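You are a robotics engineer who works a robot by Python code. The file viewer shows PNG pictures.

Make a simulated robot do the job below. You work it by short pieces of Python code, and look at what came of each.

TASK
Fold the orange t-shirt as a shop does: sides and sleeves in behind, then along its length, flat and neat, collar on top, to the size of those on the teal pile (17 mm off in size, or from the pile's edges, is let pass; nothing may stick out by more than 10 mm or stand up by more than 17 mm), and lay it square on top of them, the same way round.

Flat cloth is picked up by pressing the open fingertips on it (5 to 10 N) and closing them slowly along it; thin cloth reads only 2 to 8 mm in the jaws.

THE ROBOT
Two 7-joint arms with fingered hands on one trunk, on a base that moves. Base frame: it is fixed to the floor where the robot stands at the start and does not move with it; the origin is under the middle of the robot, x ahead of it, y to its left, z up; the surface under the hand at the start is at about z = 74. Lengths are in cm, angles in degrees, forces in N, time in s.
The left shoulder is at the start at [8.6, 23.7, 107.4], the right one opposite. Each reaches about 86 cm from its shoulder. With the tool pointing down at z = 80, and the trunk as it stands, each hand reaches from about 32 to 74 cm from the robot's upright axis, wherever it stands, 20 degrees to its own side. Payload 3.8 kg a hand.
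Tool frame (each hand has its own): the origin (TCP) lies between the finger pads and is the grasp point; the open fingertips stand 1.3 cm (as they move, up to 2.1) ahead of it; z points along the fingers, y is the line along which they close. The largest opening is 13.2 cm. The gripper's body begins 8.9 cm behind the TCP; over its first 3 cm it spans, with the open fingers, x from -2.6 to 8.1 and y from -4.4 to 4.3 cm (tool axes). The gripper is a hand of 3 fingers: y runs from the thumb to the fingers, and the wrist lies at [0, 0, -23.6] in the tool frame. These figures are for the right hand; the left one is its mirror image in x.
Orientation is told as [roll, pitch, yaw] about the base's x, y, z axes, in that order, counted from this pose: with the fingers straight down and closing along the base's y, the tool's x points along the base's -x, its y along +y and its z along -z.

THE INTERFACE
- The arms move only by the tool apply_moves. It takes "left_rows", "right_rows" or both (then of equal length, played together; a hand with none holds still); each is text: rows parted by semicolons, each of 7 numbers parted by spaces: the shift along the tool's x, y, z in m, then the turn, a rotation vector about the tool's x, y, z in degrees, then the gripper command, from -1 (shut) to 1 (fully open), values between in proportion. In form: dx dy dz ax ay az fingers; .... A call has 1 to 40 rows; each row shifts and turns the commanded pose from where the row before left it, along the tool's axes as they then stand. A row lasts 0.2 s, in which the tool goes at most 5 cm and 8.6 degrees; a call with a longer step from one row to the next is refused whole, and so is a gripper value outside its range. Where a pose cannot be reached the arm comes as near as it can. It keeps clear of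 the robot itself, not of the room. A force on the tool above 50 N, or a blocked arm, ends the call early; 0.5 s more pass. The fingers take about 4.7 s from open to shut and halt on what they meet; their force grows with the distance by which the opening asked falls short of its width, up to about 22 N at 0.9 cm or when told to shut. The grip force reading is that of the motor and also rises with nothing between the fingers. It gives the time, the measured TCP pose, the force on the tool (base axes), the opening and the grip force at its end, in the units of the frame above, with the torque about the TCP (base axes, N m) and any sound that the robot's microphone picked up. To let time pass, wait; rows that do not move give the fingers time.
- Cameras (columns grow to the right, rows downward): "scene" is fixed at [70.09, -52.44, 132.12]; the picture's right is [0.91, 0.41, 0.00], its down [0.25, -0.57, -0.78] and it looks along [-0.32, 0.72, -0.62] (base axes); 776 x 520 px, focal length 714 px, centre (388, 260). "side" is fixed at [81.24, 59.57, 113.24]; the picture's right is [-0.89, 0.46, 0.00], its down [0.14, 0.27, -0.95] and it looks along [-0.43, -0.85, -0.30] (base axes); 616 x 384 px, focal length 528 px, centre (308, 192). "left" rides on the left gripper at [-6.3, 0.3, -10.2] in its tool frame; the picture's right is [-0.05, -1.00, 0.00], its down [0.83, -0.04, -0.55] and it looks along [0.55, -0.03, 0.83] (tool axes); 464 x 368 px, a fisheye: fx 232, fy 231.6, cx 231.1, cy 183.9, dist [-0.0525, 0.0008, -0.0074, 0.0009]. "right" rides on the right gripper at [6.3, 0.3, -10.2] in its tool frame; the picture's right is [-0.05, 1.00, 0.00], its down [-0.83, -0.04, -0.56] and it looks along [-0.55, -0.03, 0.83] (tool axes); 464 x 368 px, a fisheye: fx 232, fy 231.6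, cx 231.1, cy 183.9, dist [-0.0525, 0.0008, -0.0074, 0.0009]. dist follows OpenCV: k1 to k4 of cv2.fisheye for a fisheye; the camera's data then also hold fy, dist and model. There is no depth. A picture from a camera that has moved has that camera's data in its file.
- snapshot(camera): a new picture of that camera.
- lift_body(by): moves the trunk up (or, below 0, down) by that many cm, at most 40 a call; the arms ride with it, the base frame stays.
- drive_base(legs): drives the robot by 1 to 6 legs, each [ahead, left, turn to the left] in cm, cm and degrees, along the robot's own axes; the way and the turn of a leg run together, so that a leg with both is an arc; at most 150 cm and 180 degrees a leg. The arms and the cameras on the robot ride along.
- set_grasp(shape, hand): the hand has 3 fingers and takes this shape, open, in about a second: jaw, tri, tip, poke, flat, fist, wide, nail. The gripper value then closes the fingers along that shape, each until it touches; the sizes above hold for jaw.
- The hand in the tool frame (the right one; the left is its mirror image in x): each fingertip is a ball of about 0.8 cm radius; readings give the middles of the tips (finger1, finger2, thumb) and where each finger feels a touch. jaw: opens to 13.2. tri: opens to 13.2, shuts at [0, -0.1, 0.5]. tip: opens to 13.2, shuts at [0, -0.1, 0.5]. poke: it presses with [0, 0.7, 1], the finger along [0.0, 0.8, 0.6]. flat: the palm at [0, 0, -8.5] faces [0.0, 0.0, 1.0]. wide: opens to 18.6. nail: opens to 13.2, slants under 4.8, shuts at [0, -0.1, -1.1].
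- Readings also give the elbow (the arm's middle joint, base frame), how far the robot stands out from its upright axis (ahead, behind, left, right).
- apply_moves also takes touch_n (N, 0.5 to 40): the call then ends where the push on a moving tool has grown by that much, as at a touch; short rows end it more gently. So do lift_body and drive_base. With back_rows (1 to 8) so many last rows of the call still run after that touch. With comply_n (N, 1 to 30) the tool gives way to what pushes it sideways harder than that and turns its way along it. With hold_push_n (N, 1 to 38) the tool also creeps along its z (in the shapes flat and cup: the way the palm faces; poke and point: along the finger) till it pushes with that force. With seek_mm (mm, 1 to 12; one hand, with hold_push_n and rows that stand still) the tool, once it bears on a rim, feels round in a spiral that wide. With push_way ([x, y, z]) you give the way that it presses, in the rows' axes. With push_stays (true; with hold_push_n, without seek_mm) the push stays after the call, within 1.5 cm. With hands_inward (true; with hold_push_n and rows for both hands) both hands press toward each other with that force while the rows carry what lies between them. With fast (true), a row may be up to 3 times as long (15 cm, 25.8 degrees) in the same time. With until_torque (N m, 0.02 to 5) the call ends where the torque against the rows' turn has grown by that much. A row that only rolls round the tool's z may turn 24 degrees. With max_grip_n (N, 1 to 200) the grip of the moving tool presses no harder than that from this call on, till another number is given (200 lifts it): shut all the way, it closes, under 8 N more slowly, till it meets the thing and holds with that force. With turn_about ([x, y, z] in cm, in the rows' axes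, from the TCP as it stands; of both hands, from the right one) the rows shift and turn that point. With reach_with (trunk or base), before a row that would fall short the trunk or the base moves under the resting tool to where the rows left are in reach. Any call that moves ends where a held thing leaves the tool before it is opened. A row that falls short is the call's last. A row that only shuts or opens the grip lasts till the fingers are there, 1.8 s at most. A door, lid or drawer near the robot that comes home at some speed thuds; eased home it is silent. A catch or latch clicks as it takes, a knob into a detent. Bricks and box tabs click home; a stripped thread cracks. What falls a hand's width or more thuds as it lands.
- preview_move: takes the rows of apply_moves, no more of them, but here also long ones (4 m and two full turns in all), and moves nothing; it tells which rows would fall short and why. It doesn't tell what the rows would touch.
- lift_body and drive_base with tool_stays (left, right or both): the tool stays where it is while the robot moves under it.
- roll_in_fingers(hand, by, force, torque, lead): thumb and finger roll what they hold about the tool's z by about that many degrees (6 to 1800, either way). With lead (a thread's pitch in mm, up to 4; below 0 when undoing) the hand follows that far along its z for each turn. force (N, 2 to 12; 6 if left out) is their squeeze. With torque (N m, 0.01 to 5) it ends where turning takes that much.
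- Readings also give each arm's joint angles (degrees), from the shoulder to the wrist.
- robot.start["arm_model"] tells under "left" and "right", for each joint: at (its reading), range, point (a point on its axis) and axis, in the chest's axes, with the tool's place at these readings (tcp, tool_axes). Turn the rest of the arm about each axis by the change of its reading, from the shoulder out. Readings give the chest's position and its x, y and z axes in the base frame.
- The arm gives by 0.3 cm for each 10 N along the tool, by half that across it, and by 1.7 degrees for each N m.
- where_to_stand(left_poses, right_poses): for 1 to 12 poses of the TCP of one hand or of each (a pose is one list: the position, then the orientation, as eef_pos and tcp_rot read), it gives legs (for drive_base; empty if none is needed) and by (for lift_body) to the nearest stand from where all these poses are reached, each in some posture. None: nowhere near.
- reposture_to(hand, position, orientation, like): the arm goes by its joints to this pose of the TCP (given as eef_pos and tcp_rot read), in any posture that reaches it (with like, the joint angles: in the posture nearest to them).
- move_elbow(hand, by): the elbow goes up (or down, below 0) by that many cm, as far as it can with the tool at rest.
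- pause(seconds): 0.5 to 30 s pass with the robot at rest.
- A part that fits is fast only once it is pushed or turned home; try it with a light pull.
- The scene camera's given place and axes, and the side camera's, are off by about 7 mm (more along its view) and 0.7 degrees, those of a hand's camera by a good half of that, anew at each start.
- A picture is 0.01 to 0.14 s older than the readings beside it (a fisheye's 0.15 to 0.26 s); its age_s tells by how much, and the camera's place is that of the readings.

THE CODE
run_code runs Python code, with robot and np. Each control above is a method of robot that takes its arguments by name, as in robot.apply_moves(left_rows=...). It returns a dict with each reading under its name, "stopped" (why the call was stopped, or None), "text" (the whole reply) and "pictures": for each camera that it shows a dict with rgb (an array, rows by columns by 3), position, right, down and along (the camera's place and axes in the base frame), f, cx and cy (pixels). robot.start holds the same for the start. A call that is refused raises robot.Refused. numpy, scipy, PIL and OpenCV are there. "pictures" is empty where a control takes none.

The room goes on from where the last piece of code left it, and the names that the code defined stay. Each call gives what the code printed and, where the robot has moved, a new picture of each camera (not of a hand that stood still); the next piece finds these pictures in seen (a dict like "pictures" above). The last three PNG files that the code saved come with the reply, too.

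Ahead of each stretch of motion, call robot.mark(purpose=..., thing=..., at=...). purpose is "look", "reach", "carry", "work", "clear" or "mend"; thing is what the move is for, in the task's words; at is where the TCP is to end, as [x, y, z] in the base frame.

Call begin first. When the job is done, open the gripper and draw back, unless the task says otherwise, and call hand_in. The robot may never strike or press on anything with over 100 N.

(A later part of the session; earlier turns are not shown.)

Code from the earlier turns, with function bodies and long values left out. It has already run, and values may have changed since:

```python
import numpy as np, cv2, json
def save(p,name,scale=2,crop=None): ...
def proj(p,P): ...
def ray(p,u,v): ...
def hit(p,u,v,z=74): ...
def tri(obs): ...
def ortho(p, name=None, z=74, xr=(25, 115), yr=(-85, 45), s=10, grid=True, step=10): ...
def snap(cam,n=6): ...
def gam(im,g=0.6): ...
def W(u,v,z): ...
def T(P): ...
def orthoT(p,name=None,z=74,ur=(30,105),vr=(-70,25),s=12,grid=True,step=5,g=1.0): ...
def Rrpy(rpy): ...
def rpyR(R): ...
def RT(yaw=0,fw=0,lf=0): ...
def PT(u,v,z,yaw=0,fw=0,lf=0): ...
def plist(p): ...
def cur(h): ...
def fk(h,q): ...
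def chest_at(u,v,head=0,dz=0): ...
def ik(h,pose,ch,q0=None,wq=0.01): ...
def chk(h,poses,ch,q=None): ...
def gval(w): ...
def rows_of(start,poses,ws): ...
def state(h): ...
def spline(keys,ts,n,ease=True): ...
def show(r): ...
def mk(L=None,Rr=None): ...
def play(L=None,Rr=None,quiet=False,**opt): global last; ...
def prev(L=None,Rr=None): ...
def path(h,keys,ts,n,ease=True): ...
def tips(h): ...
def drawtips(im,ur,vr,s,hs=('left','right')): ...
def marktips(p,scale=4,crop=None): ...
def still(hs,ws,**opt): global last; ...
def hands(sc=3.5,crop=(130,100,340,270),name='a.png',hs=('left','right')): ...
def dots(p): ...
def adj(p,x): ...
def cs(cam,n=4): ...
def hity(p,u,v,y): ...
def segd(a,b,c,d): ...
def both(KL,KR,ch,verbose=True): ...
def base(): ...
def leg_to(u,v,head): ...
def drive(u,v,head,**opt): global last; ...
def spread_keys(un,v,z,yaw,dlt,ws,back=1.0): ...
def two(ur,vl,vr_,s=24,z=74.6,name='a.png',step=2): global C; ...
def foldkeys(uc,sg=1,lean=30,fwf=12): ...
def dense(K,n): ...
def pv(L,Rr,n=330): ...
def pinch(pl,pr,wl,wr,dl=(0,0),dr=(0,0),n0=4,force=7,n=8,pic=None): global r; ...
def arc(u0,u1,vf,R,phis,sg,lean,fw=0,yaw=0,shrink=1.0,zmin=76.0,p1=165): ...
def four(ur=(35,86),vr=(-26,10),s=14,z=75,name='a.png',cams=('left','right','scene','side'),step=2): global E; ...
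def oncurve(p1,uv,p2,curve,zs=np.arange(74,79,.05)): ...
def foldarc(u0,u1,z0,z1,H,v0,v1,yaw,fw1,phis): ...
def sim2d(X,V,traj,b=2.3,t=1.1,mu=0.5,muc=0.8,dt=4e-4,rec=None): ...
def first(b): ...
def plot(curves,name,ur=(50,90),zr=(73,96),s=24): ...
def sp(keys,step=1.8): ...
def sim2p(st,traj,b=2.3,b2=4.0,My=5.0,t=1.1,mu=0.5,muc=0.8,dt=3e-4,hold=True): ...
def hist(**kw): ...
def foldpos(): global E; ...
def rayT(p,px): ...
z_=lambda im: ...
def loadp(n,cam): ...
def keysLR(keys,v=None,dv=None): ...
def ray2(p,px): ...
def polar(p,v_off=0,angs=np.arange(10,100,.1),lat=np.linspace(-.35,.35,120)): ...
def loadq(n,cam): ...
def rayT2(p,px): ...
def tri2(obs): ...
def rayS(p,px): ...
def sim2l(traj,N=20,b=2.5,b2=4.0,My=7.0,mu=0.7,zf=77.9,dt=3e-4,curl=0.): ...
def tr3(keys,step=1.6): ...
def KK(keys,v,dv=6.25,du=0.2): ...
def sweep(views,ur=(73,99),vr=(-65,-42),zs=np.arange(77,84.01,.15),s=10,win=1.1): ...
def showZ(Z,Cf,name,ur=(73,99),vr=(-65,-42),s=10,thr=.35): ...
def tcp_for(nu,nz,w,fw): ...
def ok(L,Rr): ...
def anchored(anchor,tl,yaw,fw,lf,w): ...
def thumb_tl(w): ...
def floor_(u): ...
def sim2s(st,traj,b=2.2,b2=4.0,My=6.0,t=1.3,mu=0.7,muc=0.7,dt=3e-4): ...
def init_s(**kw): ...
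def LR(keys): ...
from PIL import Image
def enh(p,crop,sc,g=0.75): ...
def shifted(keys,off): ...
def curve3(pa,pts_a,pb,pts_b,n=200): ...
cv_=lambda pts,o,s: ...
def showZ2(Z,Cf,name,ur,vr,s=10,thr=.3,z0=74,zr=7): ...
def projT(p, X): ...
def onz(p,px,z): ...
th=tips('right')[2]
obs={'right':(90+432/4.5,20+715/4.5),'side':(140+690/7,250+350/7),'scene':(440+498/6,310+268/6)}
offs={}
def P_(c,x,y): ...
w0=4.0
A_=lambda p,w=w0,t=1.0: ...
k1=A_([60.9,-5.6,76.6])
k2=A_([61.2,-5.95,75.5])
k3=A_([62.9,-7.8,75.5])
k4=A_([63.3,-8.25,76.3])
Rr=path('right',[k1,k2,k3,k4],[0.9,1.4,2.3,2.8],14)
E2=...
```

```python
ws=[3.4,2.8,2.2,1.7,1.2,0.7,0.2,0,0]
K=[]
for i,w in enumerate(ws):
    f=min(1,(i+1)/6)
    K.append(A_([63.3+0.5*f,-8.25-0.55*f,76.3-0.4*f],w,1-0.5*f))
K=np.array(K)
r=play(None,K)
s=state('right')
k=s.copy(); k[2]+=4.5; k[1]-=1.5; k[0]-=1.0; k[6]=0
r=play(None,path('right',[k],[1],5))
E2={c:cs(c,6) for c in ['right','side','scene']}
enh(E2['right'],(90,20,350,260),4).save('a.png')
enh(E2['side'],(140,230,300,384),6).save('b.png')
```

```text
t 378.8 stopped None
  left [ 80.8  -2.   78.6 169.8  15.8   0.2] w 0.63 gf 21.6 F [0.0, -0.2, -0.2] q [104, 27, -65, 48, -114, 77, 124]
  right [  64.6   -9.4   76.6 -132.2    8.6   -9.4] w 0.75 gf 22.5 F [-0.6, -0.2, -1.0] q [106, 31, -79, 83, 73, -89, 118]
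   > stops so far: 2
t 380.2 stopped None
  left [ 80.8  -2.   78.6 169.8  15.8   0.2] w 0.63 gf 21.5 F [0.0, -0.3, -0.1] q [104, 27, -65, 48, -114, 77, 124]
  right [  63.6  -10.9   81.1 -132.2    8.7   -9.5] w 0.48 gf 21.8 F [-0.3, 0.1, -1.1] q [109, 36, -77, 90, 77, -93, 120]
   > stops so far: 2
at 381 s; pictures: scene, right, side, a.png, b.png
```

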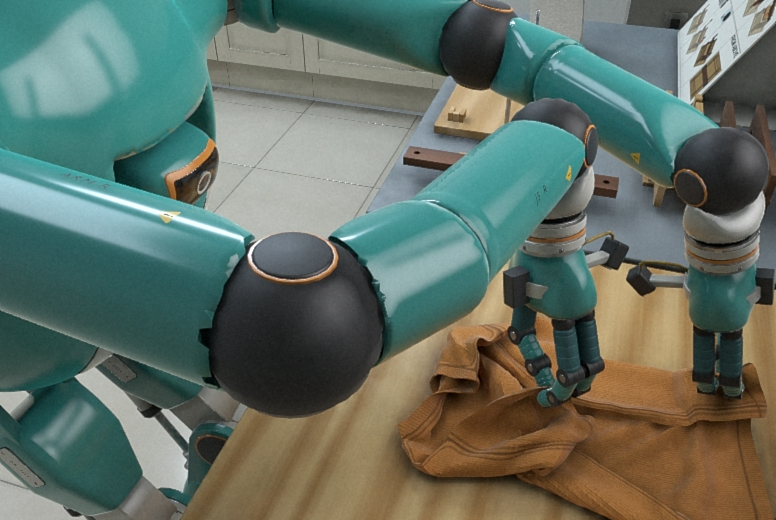

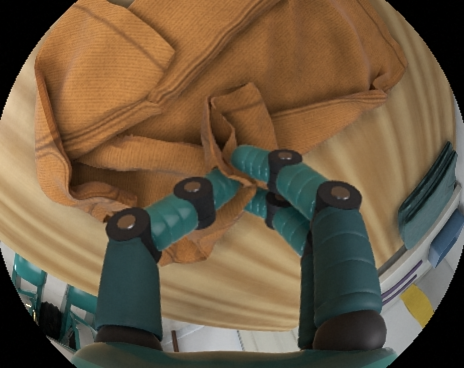

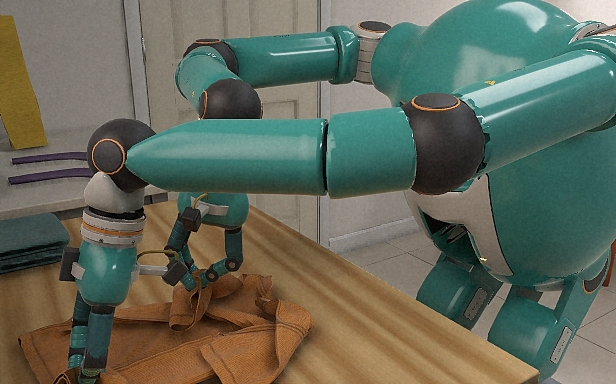

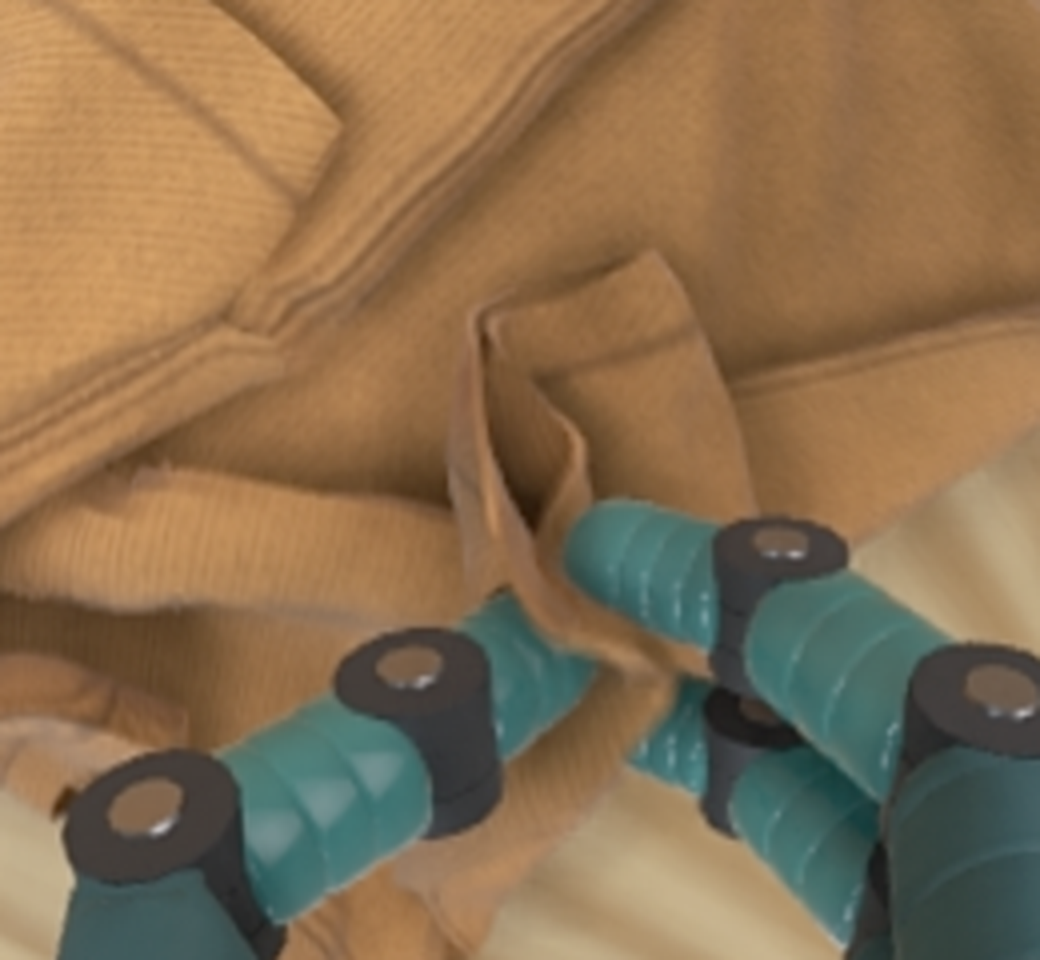

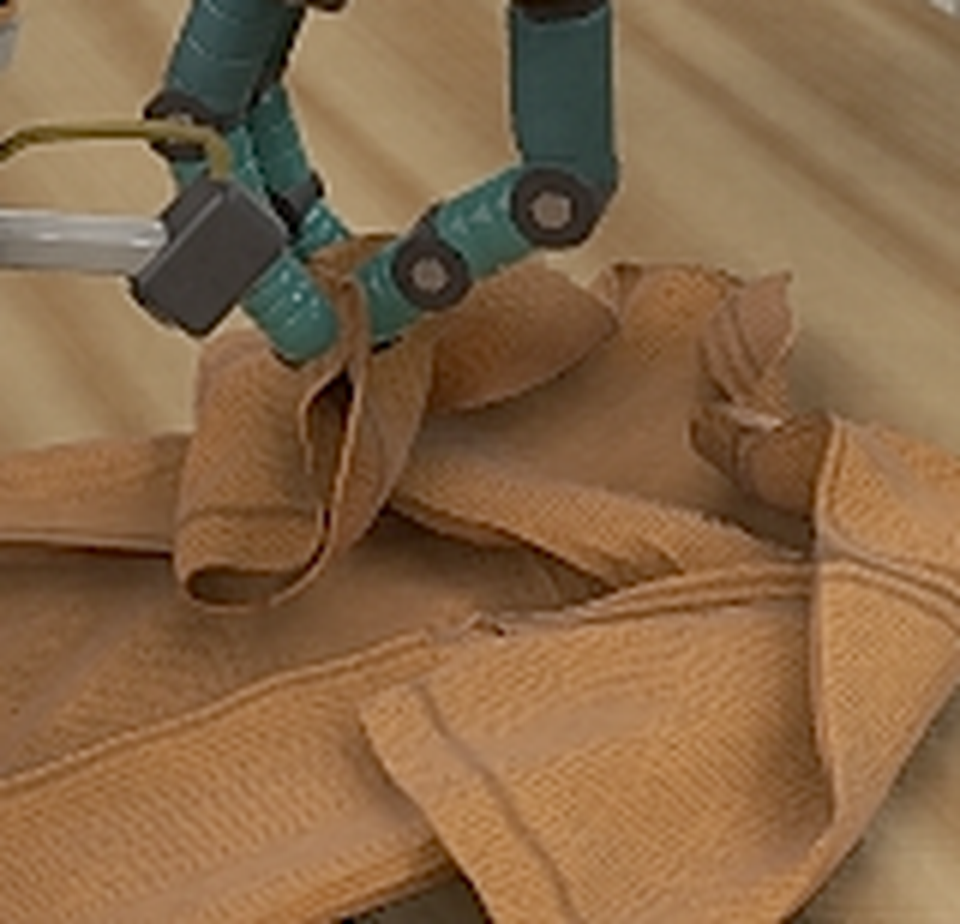

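```python
p0=robot.start['pictures']
ims=[orthoT(p0[c],ur=(34,100),vr=(-40,22),s=12,z=74.4,step=4) for c in ['scene','side']]
Image.fromarray(np.hstack(ims)).save('a.png')
```

```text
at 381 s; pictures: a.png
```

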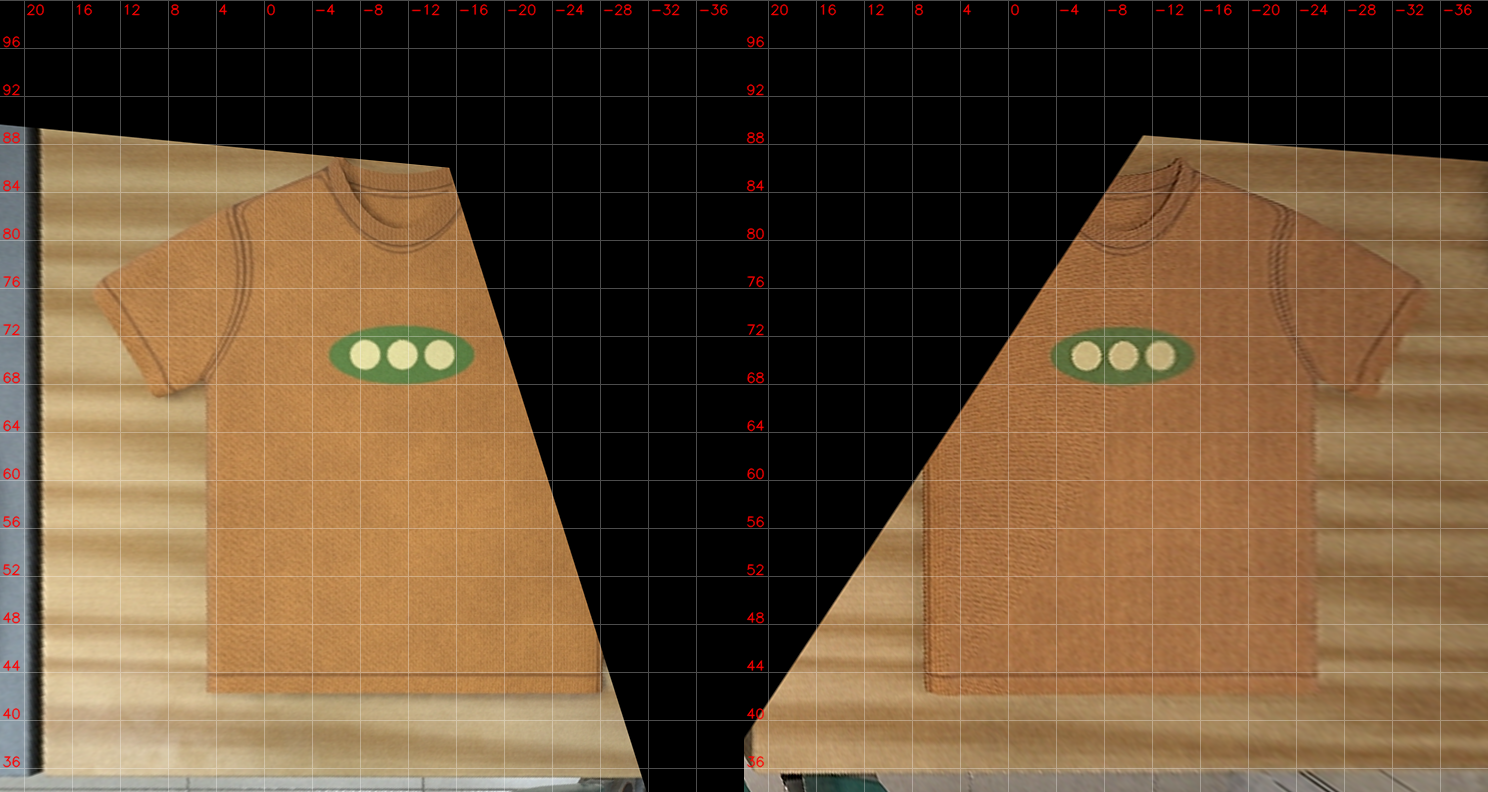

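```python
for yaw,fw,lf in [(-225,20,25),(-210,20,25),(-200,15,25),(-190,10,25),(-180,10,25)]:
    KR=[[60,-16,86,-132+(yaw+132)*.3,10,0,0],[54.5,-24,84.5,-132+(yaw+132)*.7,(10+fw)/2,lf*.6,0],[50.2,-30.3,77.8,yaw,fw,lf,0]]
    Rr=path('right',KR,[1.2,2.4,3.8],19)
    print(yaw,ok(None,Rr))
```

```text
-225 True
-210 True
-200 True
-190 True
-180 True
at 383 s; pictures: scene, side
```

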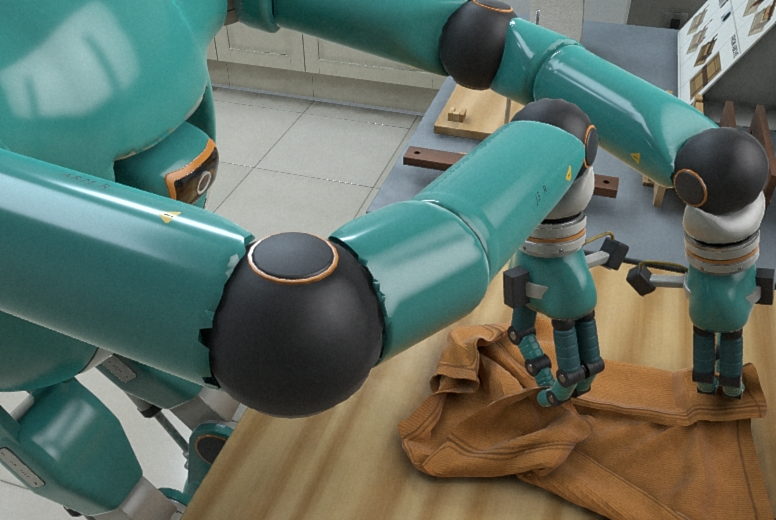

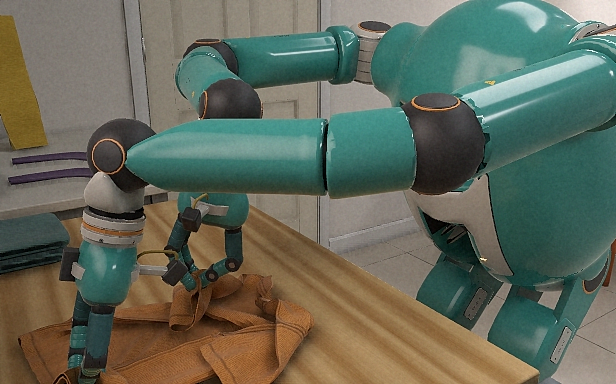

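```python
yaw,fw,lf=-218,16,25
KR=[[60,-16,86,-132+(yaw+132)*.3,10,0,0],[54.5,-24,84.5,-132+(yaw+132)*.7,(10+fw)/2,lf*.6,0],[50.2,-30.3,77.8,yaw,fw,lf,0]]
Rr=path('right',KR,[1.2,2.4,3.8],19)
robot.mark(purpose='mend',thing='orange t-shirt sleeve',at=[float(x) for x in W(50.2,-30.3,77.8)])
r=play(None,Rr)
E={c:cs(c,6) for c in ['scene','side','left','right']}
enh(E['scene'],(250,240,776,520),3).save('a.png')
enh(E['side'],(0,180,380,384),4).save('b.png')
```

```text
t 387.3 stopped None
  left [ 80.9  -2.   78.6 169.9  15.8   0.3] w 0.63 gf 21.7 F [-0.3, -0.4, -0.2] q [104, 27, -65, 48, -114, 77, 124]
  right [ 50.1 -30.3  77.8 141.8  16.   24.8] w 0.45 gf 22.2 F [-0.2, 0.3, -1.1] q [26, 48, 6, 135, 66, -93, 171]
   > stops so far: 2
at 388 s; pictures: scene, right, side, a.png, b.png
```

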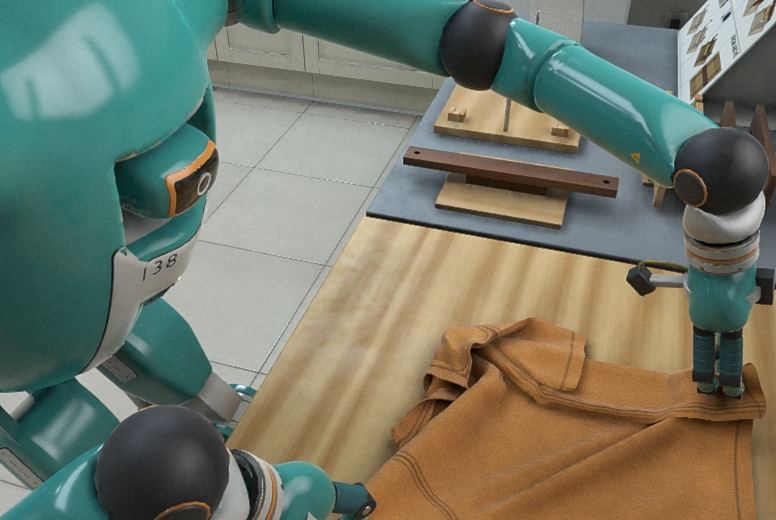

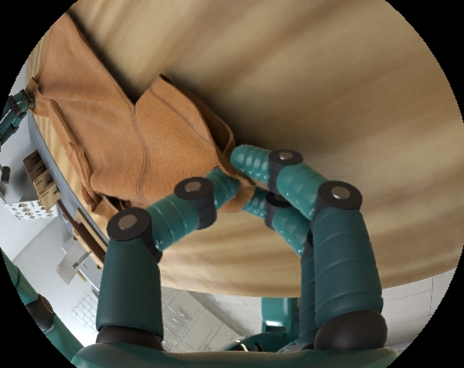

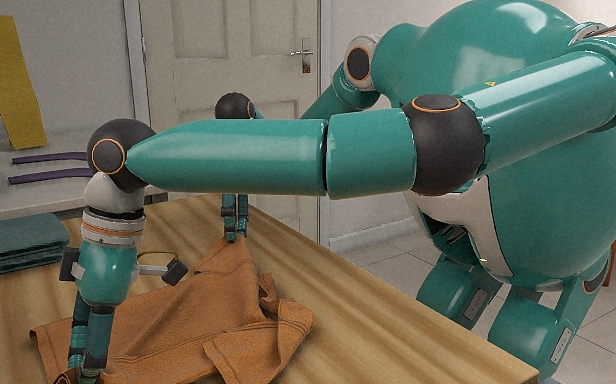

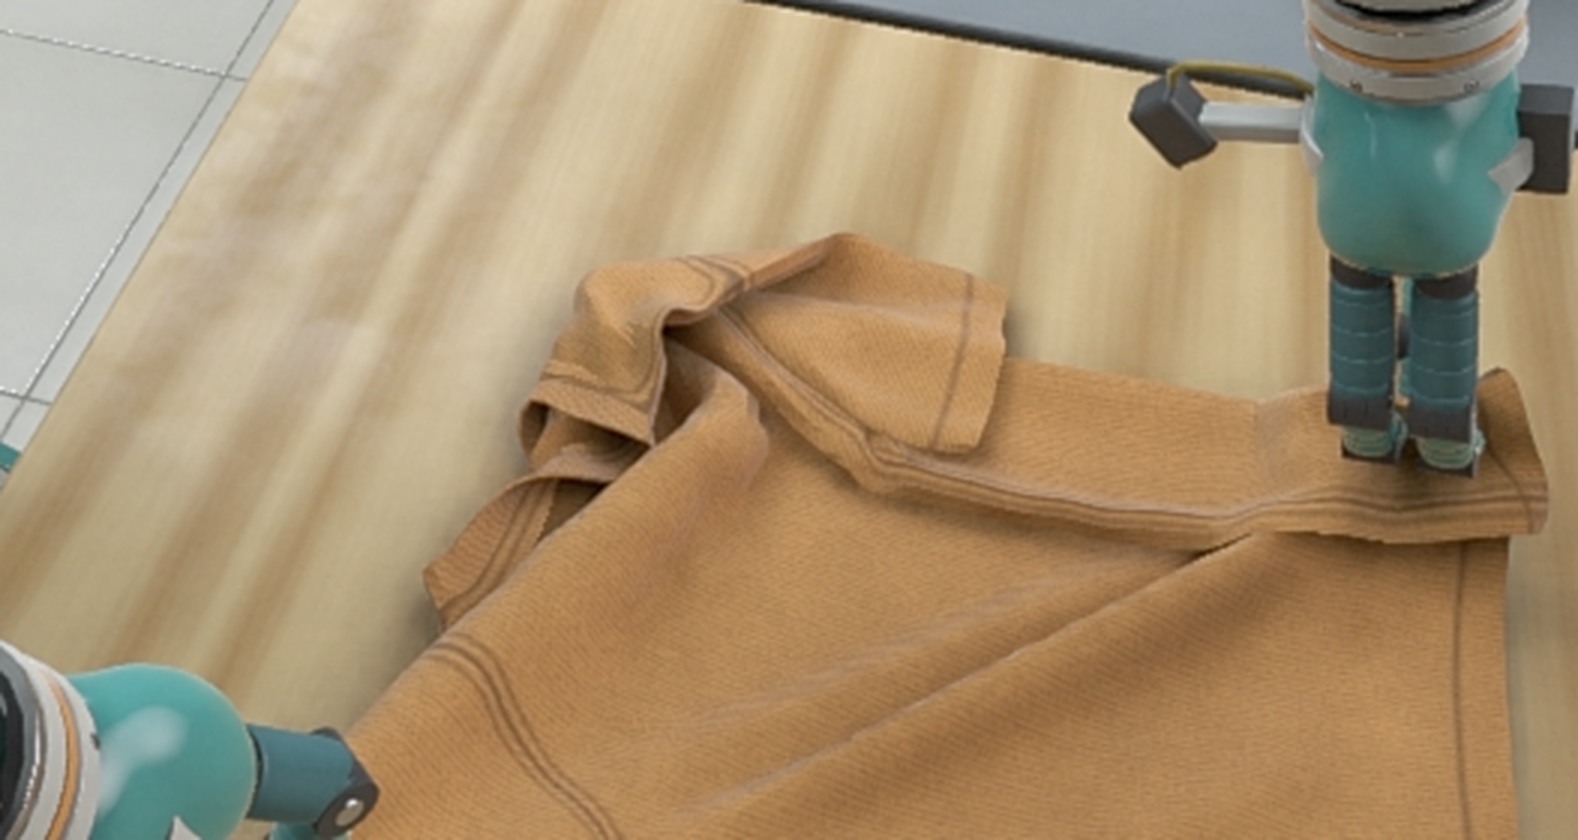

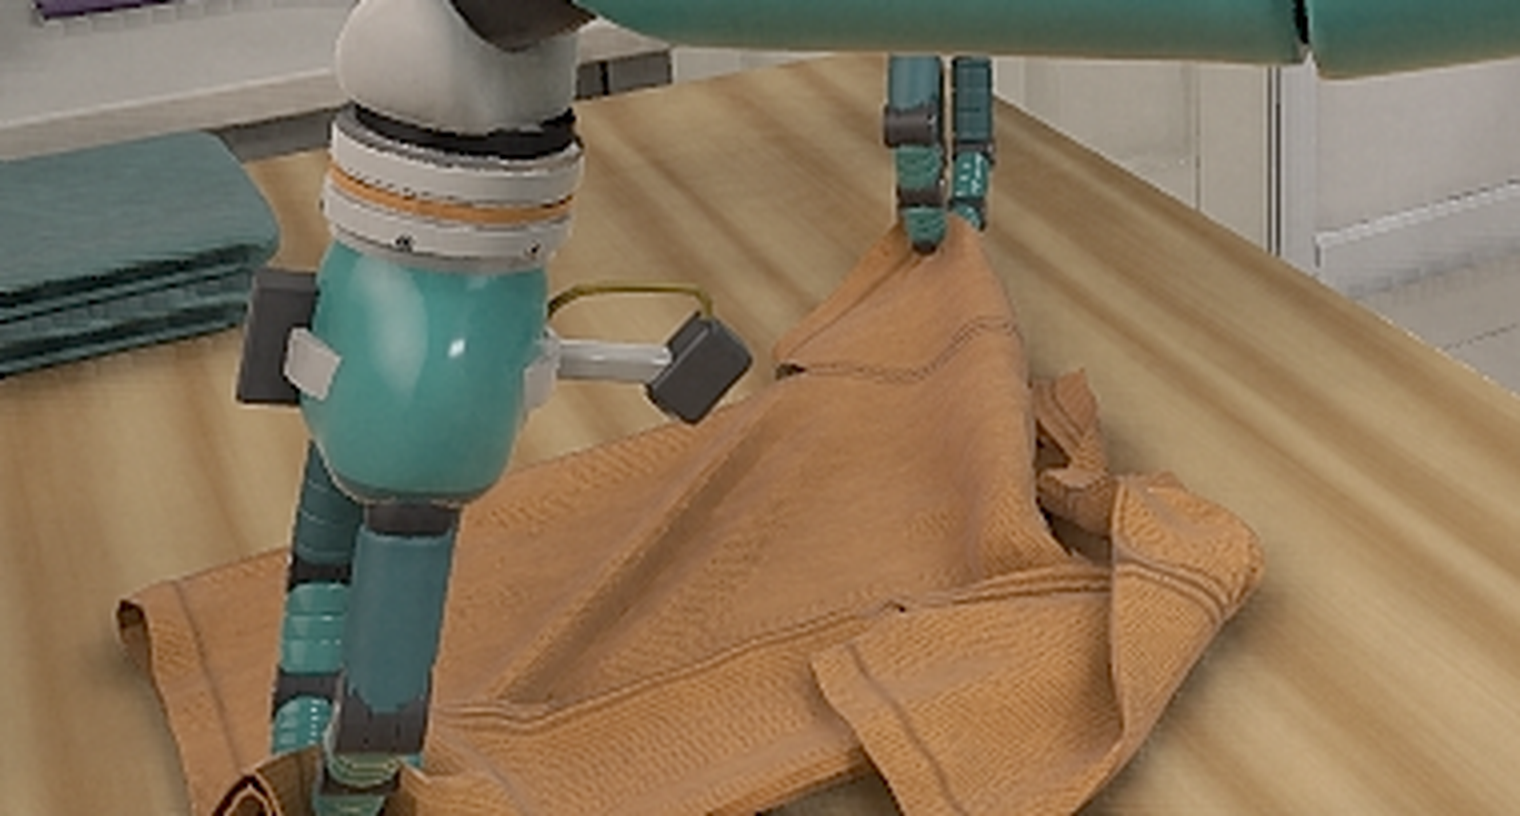

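```python
robot.mark(purpose='clear',thing='orange t-shirt hem',at=[float(x) for x in W(80,0,82)])
L=path('left',[[80.9,-2.0,76.6,170,15,0,0],[80.9,-0.8,76.8,170,15,0,2.8]],[0.6,1.6],8)
r=play(L,None,quiet=True)
KL=[[80.4,0.2,80.5,168,15,0,3.4],[74,2,85,135,8,0,3.7],[65.5,2.8,81.5,92,-2,0,3.7]]
L=path('left',KL,[0.8,2.0,3.4],17)
if ok(L,None):
    robot.mark(purpose='mend',thing='orange t-shirt sleeve',at=[float(x) for x in W(65.5,2.8,75.6)])
    r=play(L,None)
    four(ur=(50,88),vr=(-12,10),s=22,z=75.3,name='b.png',cams=('left','scene','side'))
else: print(pv(L,None))
```

```text
t 393.5 stopped None
  left [65.5  2.8 81.6 92.2 -2.  -0.1] w 3.63 gf 0.2 F [-0.1, -0.2, 0.2] q [100, 47, -64, 85, -96, 94, 62]
  right [ 50.1 -30.3  77.9 141.8  16.   24.8] w 0.45 gf 22.1 F [-0.5, 0.0, -1.3] q [26, 48, 6, 135, 66, -93, 171]
   > stops so far: 2
at 394 s; pictures: scene, left, side, b.png
```

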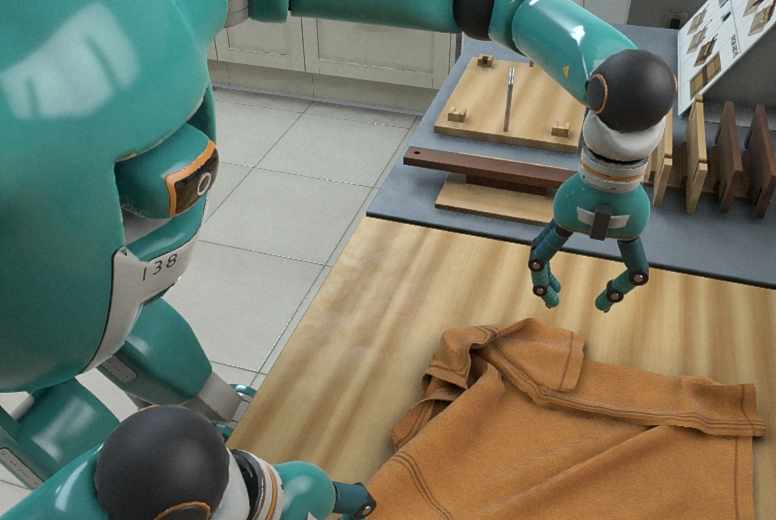

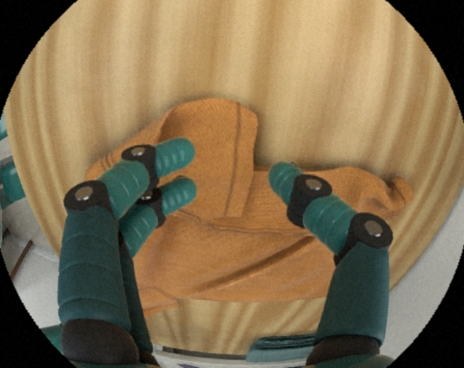

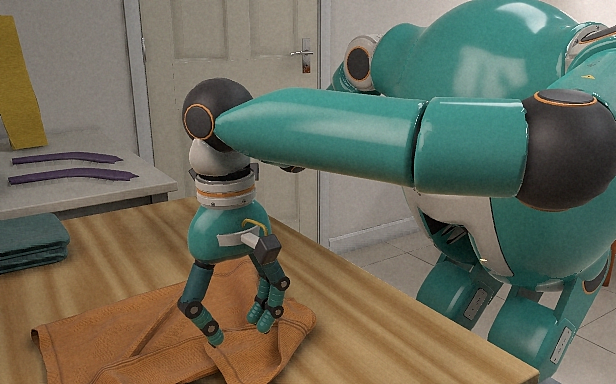

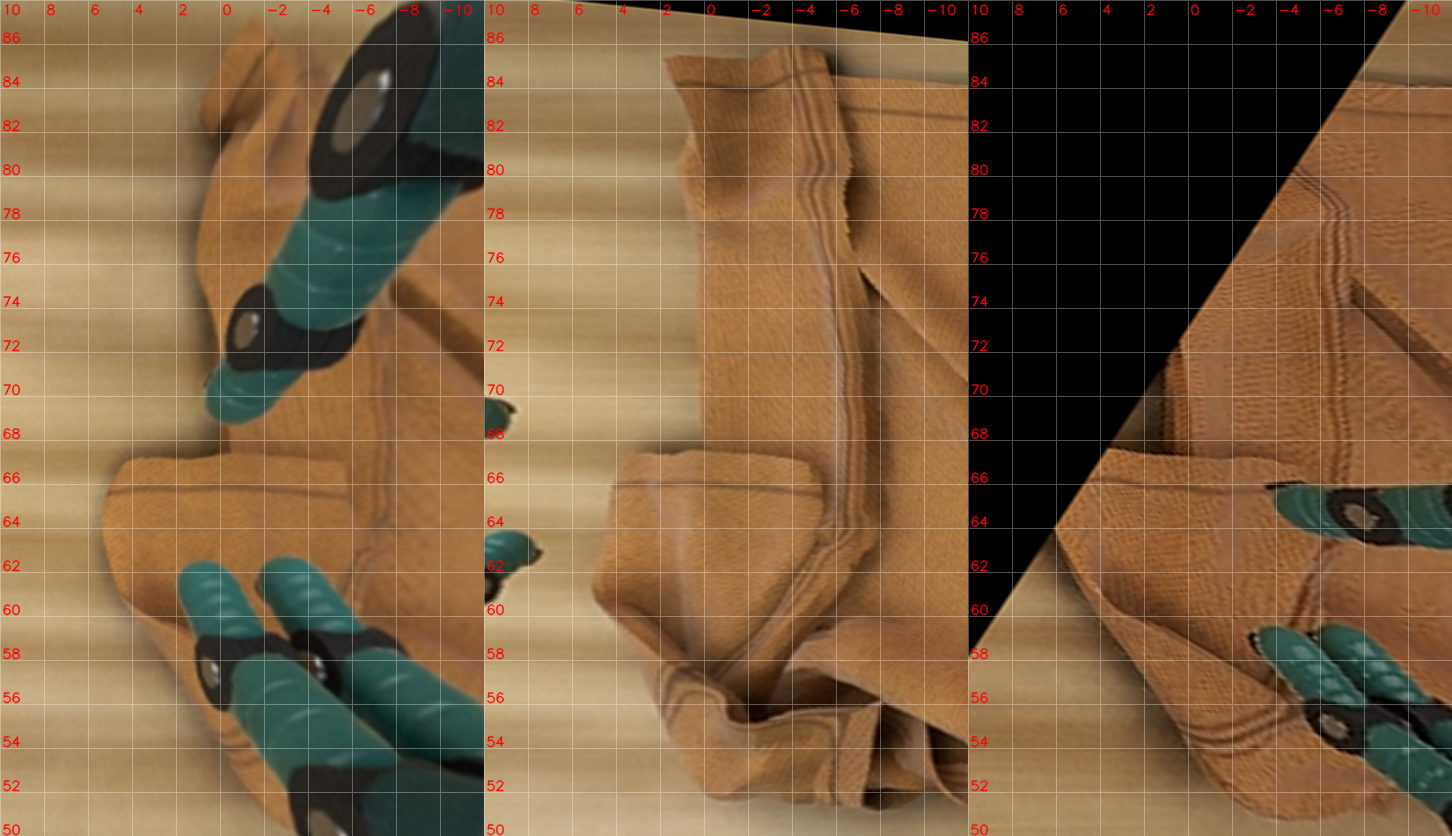

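```python
pinch([64.4,2.9,76.4,92,-1,0],None,3.7,None,dl=(-0.6,0),n0=5)
print(tips('left'))
```

```text
t 396.3 stopped None
  left [64.4  2.9 75.4 91.9 -1.1 -0.3] w 3.72 gf 0.1 F [-0.6, 0.0, 7.4] q [94, 46, -67, 87, -101, 88, 63]
  right [ 50.1 -30.3  77.9 141.8  16.1  24.7] w 0.45 gf 22.0 F [-0.5, 0.2, -1.2] q [26, 48, 6, 135, 66, -93, 171]
   > stops so far: 2
t 399.4 stopped None
  left [63.8  2.8 75.2 91.9 -1.1 -0.2] w 0.96 gf 22.0 F [-0.7, 0.3, 6.2] q [94, 46, -67, 89, -101, 88, 64]
  right [ 50.1 -30.3  77.8 141.8  16.1  24.7] w 0.45 gf 21.7 F [-0.6, 0.1, -1.2] q [26, 48, 6, 135, 66, -93, 171]
   > stops so far: 2
[[62.88  4.   74.97]
 [62.92  1.6  74.97]
 [64.31  2.86 75.14]]
at 399 s; pictures: scene, left, side, a.png
```

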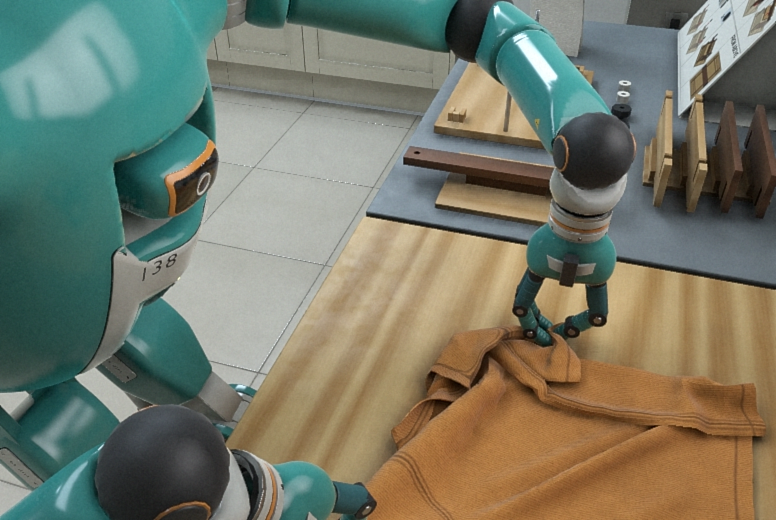

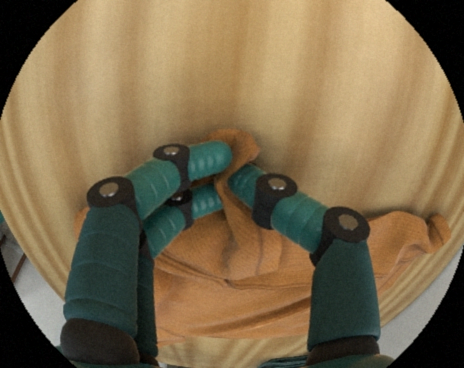

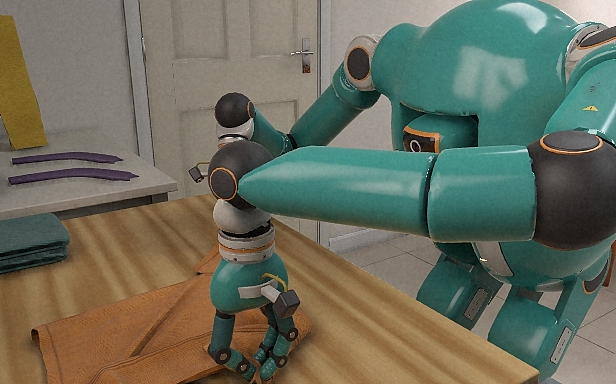

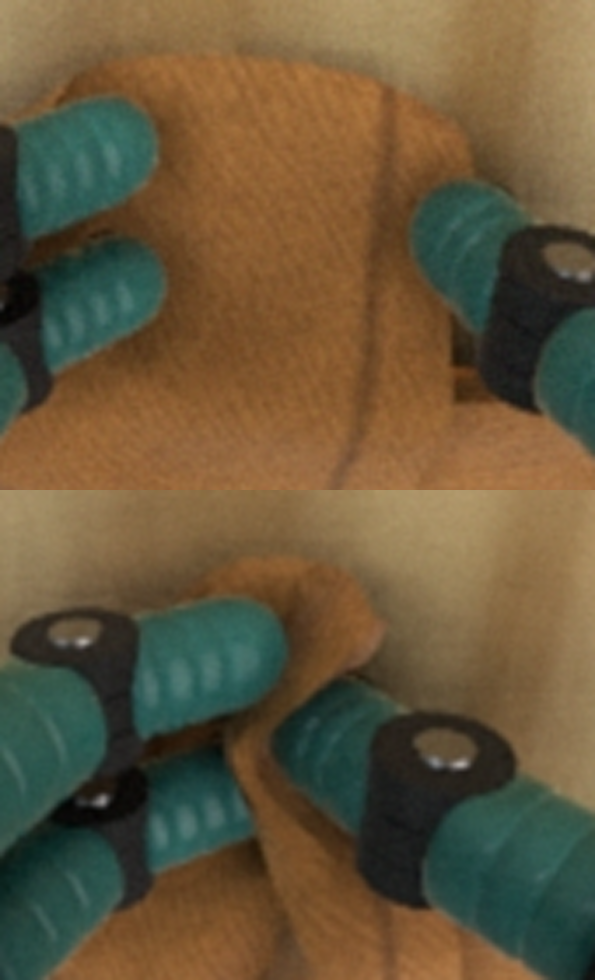

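```python
KL=[[63,4,80.5,96,0,0,0],[57,8.5,83,120,3,-6,0],[51.5,10.6,81,142,6,-14,0],[49.2,11.2,78,150,8,-18,0]]
L=path('left',KL,[0.8,1.9,2.9,3.6],18)
if ok(L,None):
    robot.mark(purpose='mend',thing='orange t-shirt sleeve',at=[float(x) for x in W(49.2,11.2,78)])
    r=play(L,None)
    E={c:cs(c,6) for c in ['scene','side','left','right']}
    enh(E['scene'],(250,200,776,520),3).save('a.png')
    enh(E['side'],(0,200,420,384),3.6).save('b.png')
else: print(pv(L,None))
```

```text
t 403.5 stopped None
  left [ 49.1  11.2  77.8 149.9   8.  -17.8] w 0.48 gf 22.0 F [0.0, -0.3, 0.3] q [67, 84, -52, 136, -103, 62, 129]
  right [ 50.2 -30.3  77.8 141.8  16.   24.8] w 0.45 gf 22.1 F [-0.6, 0.0, -1.3] q [26, 48, 6, 135, 66, -93, 171]
   > stops so far: 2
at 404 s; pictures: scene, left, side, a.png, b.png
```

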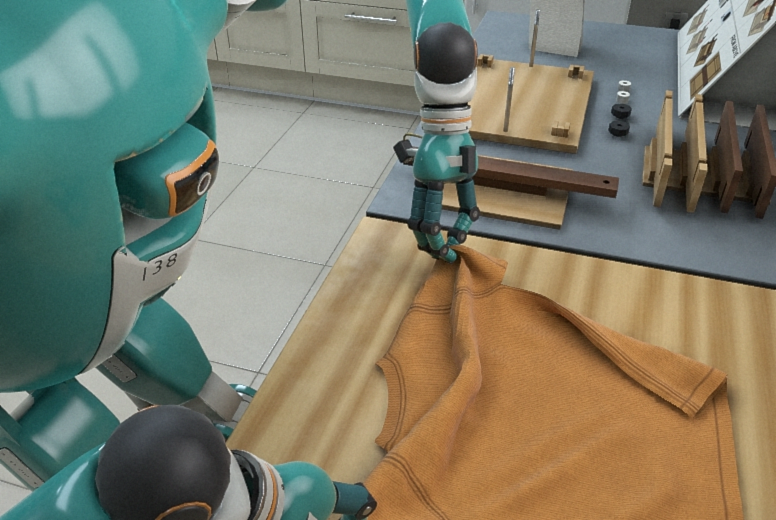

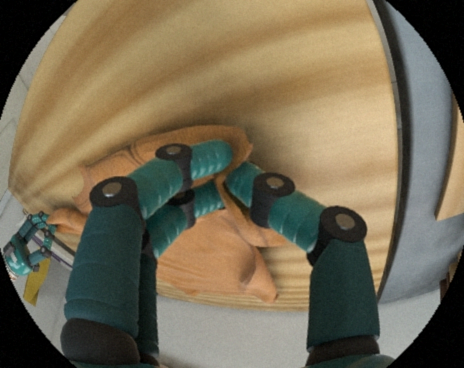

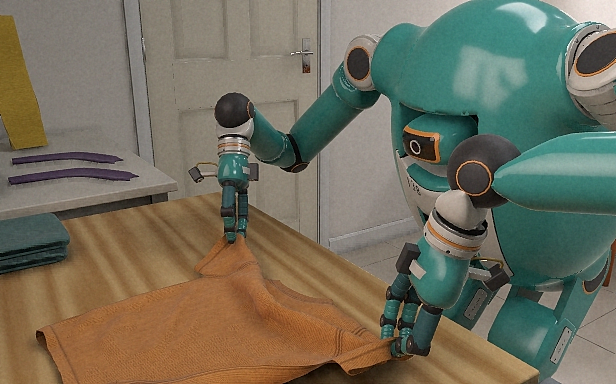

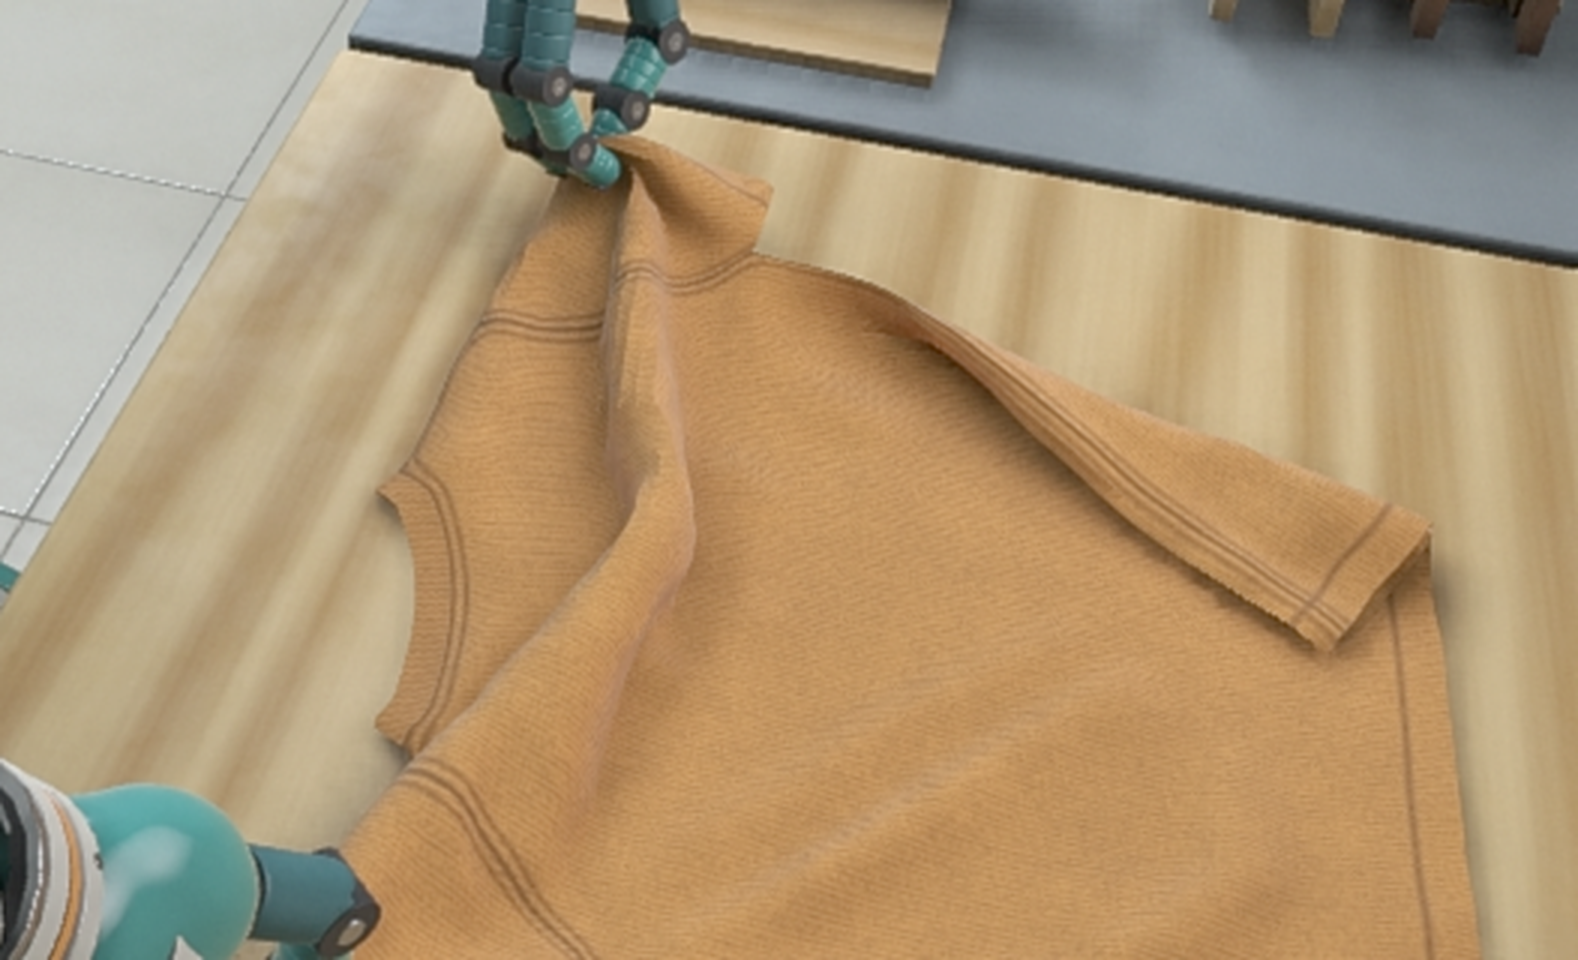

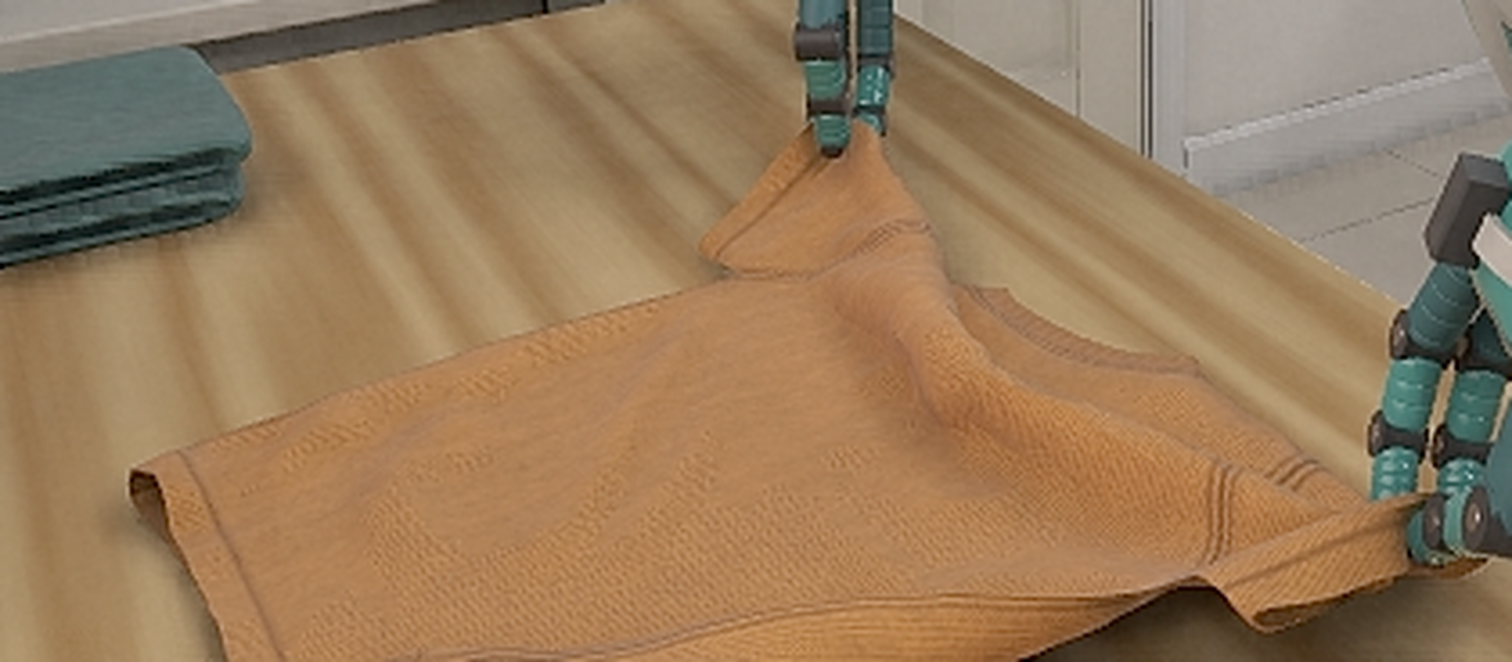

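```python
L=path('left',[[49.2,12.3,81,150,8,-18,0],[49.2,13.0,82,150,8,-18,0]],[1,1.6],8)
Rr=path('right',[[49.6,-30.8,81,-218,16,25,0],[49.4,-31.0,82,-218,16,25,0]],[1,1.6],8)
if ok(L,Rr):
    r=play(L,Rr,touch_n=2.5)
    E={c:cs(c,6) for c in ['scene','side']}
    enh(E['scene'],(250,180,776,520),3).save('a.png')
    enh(E['side'],(0,190,440,384),3.5).save('b.png')
else: print(pv(L,Rr))
```

```text
t 406.1 stopped None
  left [ 49.2  13.1  82.  149.9   8.  -17.8] w 0.48 gf 22.4 F [-0.3, -0.4, -0.6] q [69, 91, -48, 137, -93, 63, 125]
  right [ 49.4 -31.   82.  142.1  16.   24.9] w 0.45 gf 22.1 F [0.0, 0.2, -0.3] q [30, 45, 13, 138, 71, -103, 173]
   > stops so far: 2
at 406 s; pictures: scene, right, left, side, a.png, b.png
```

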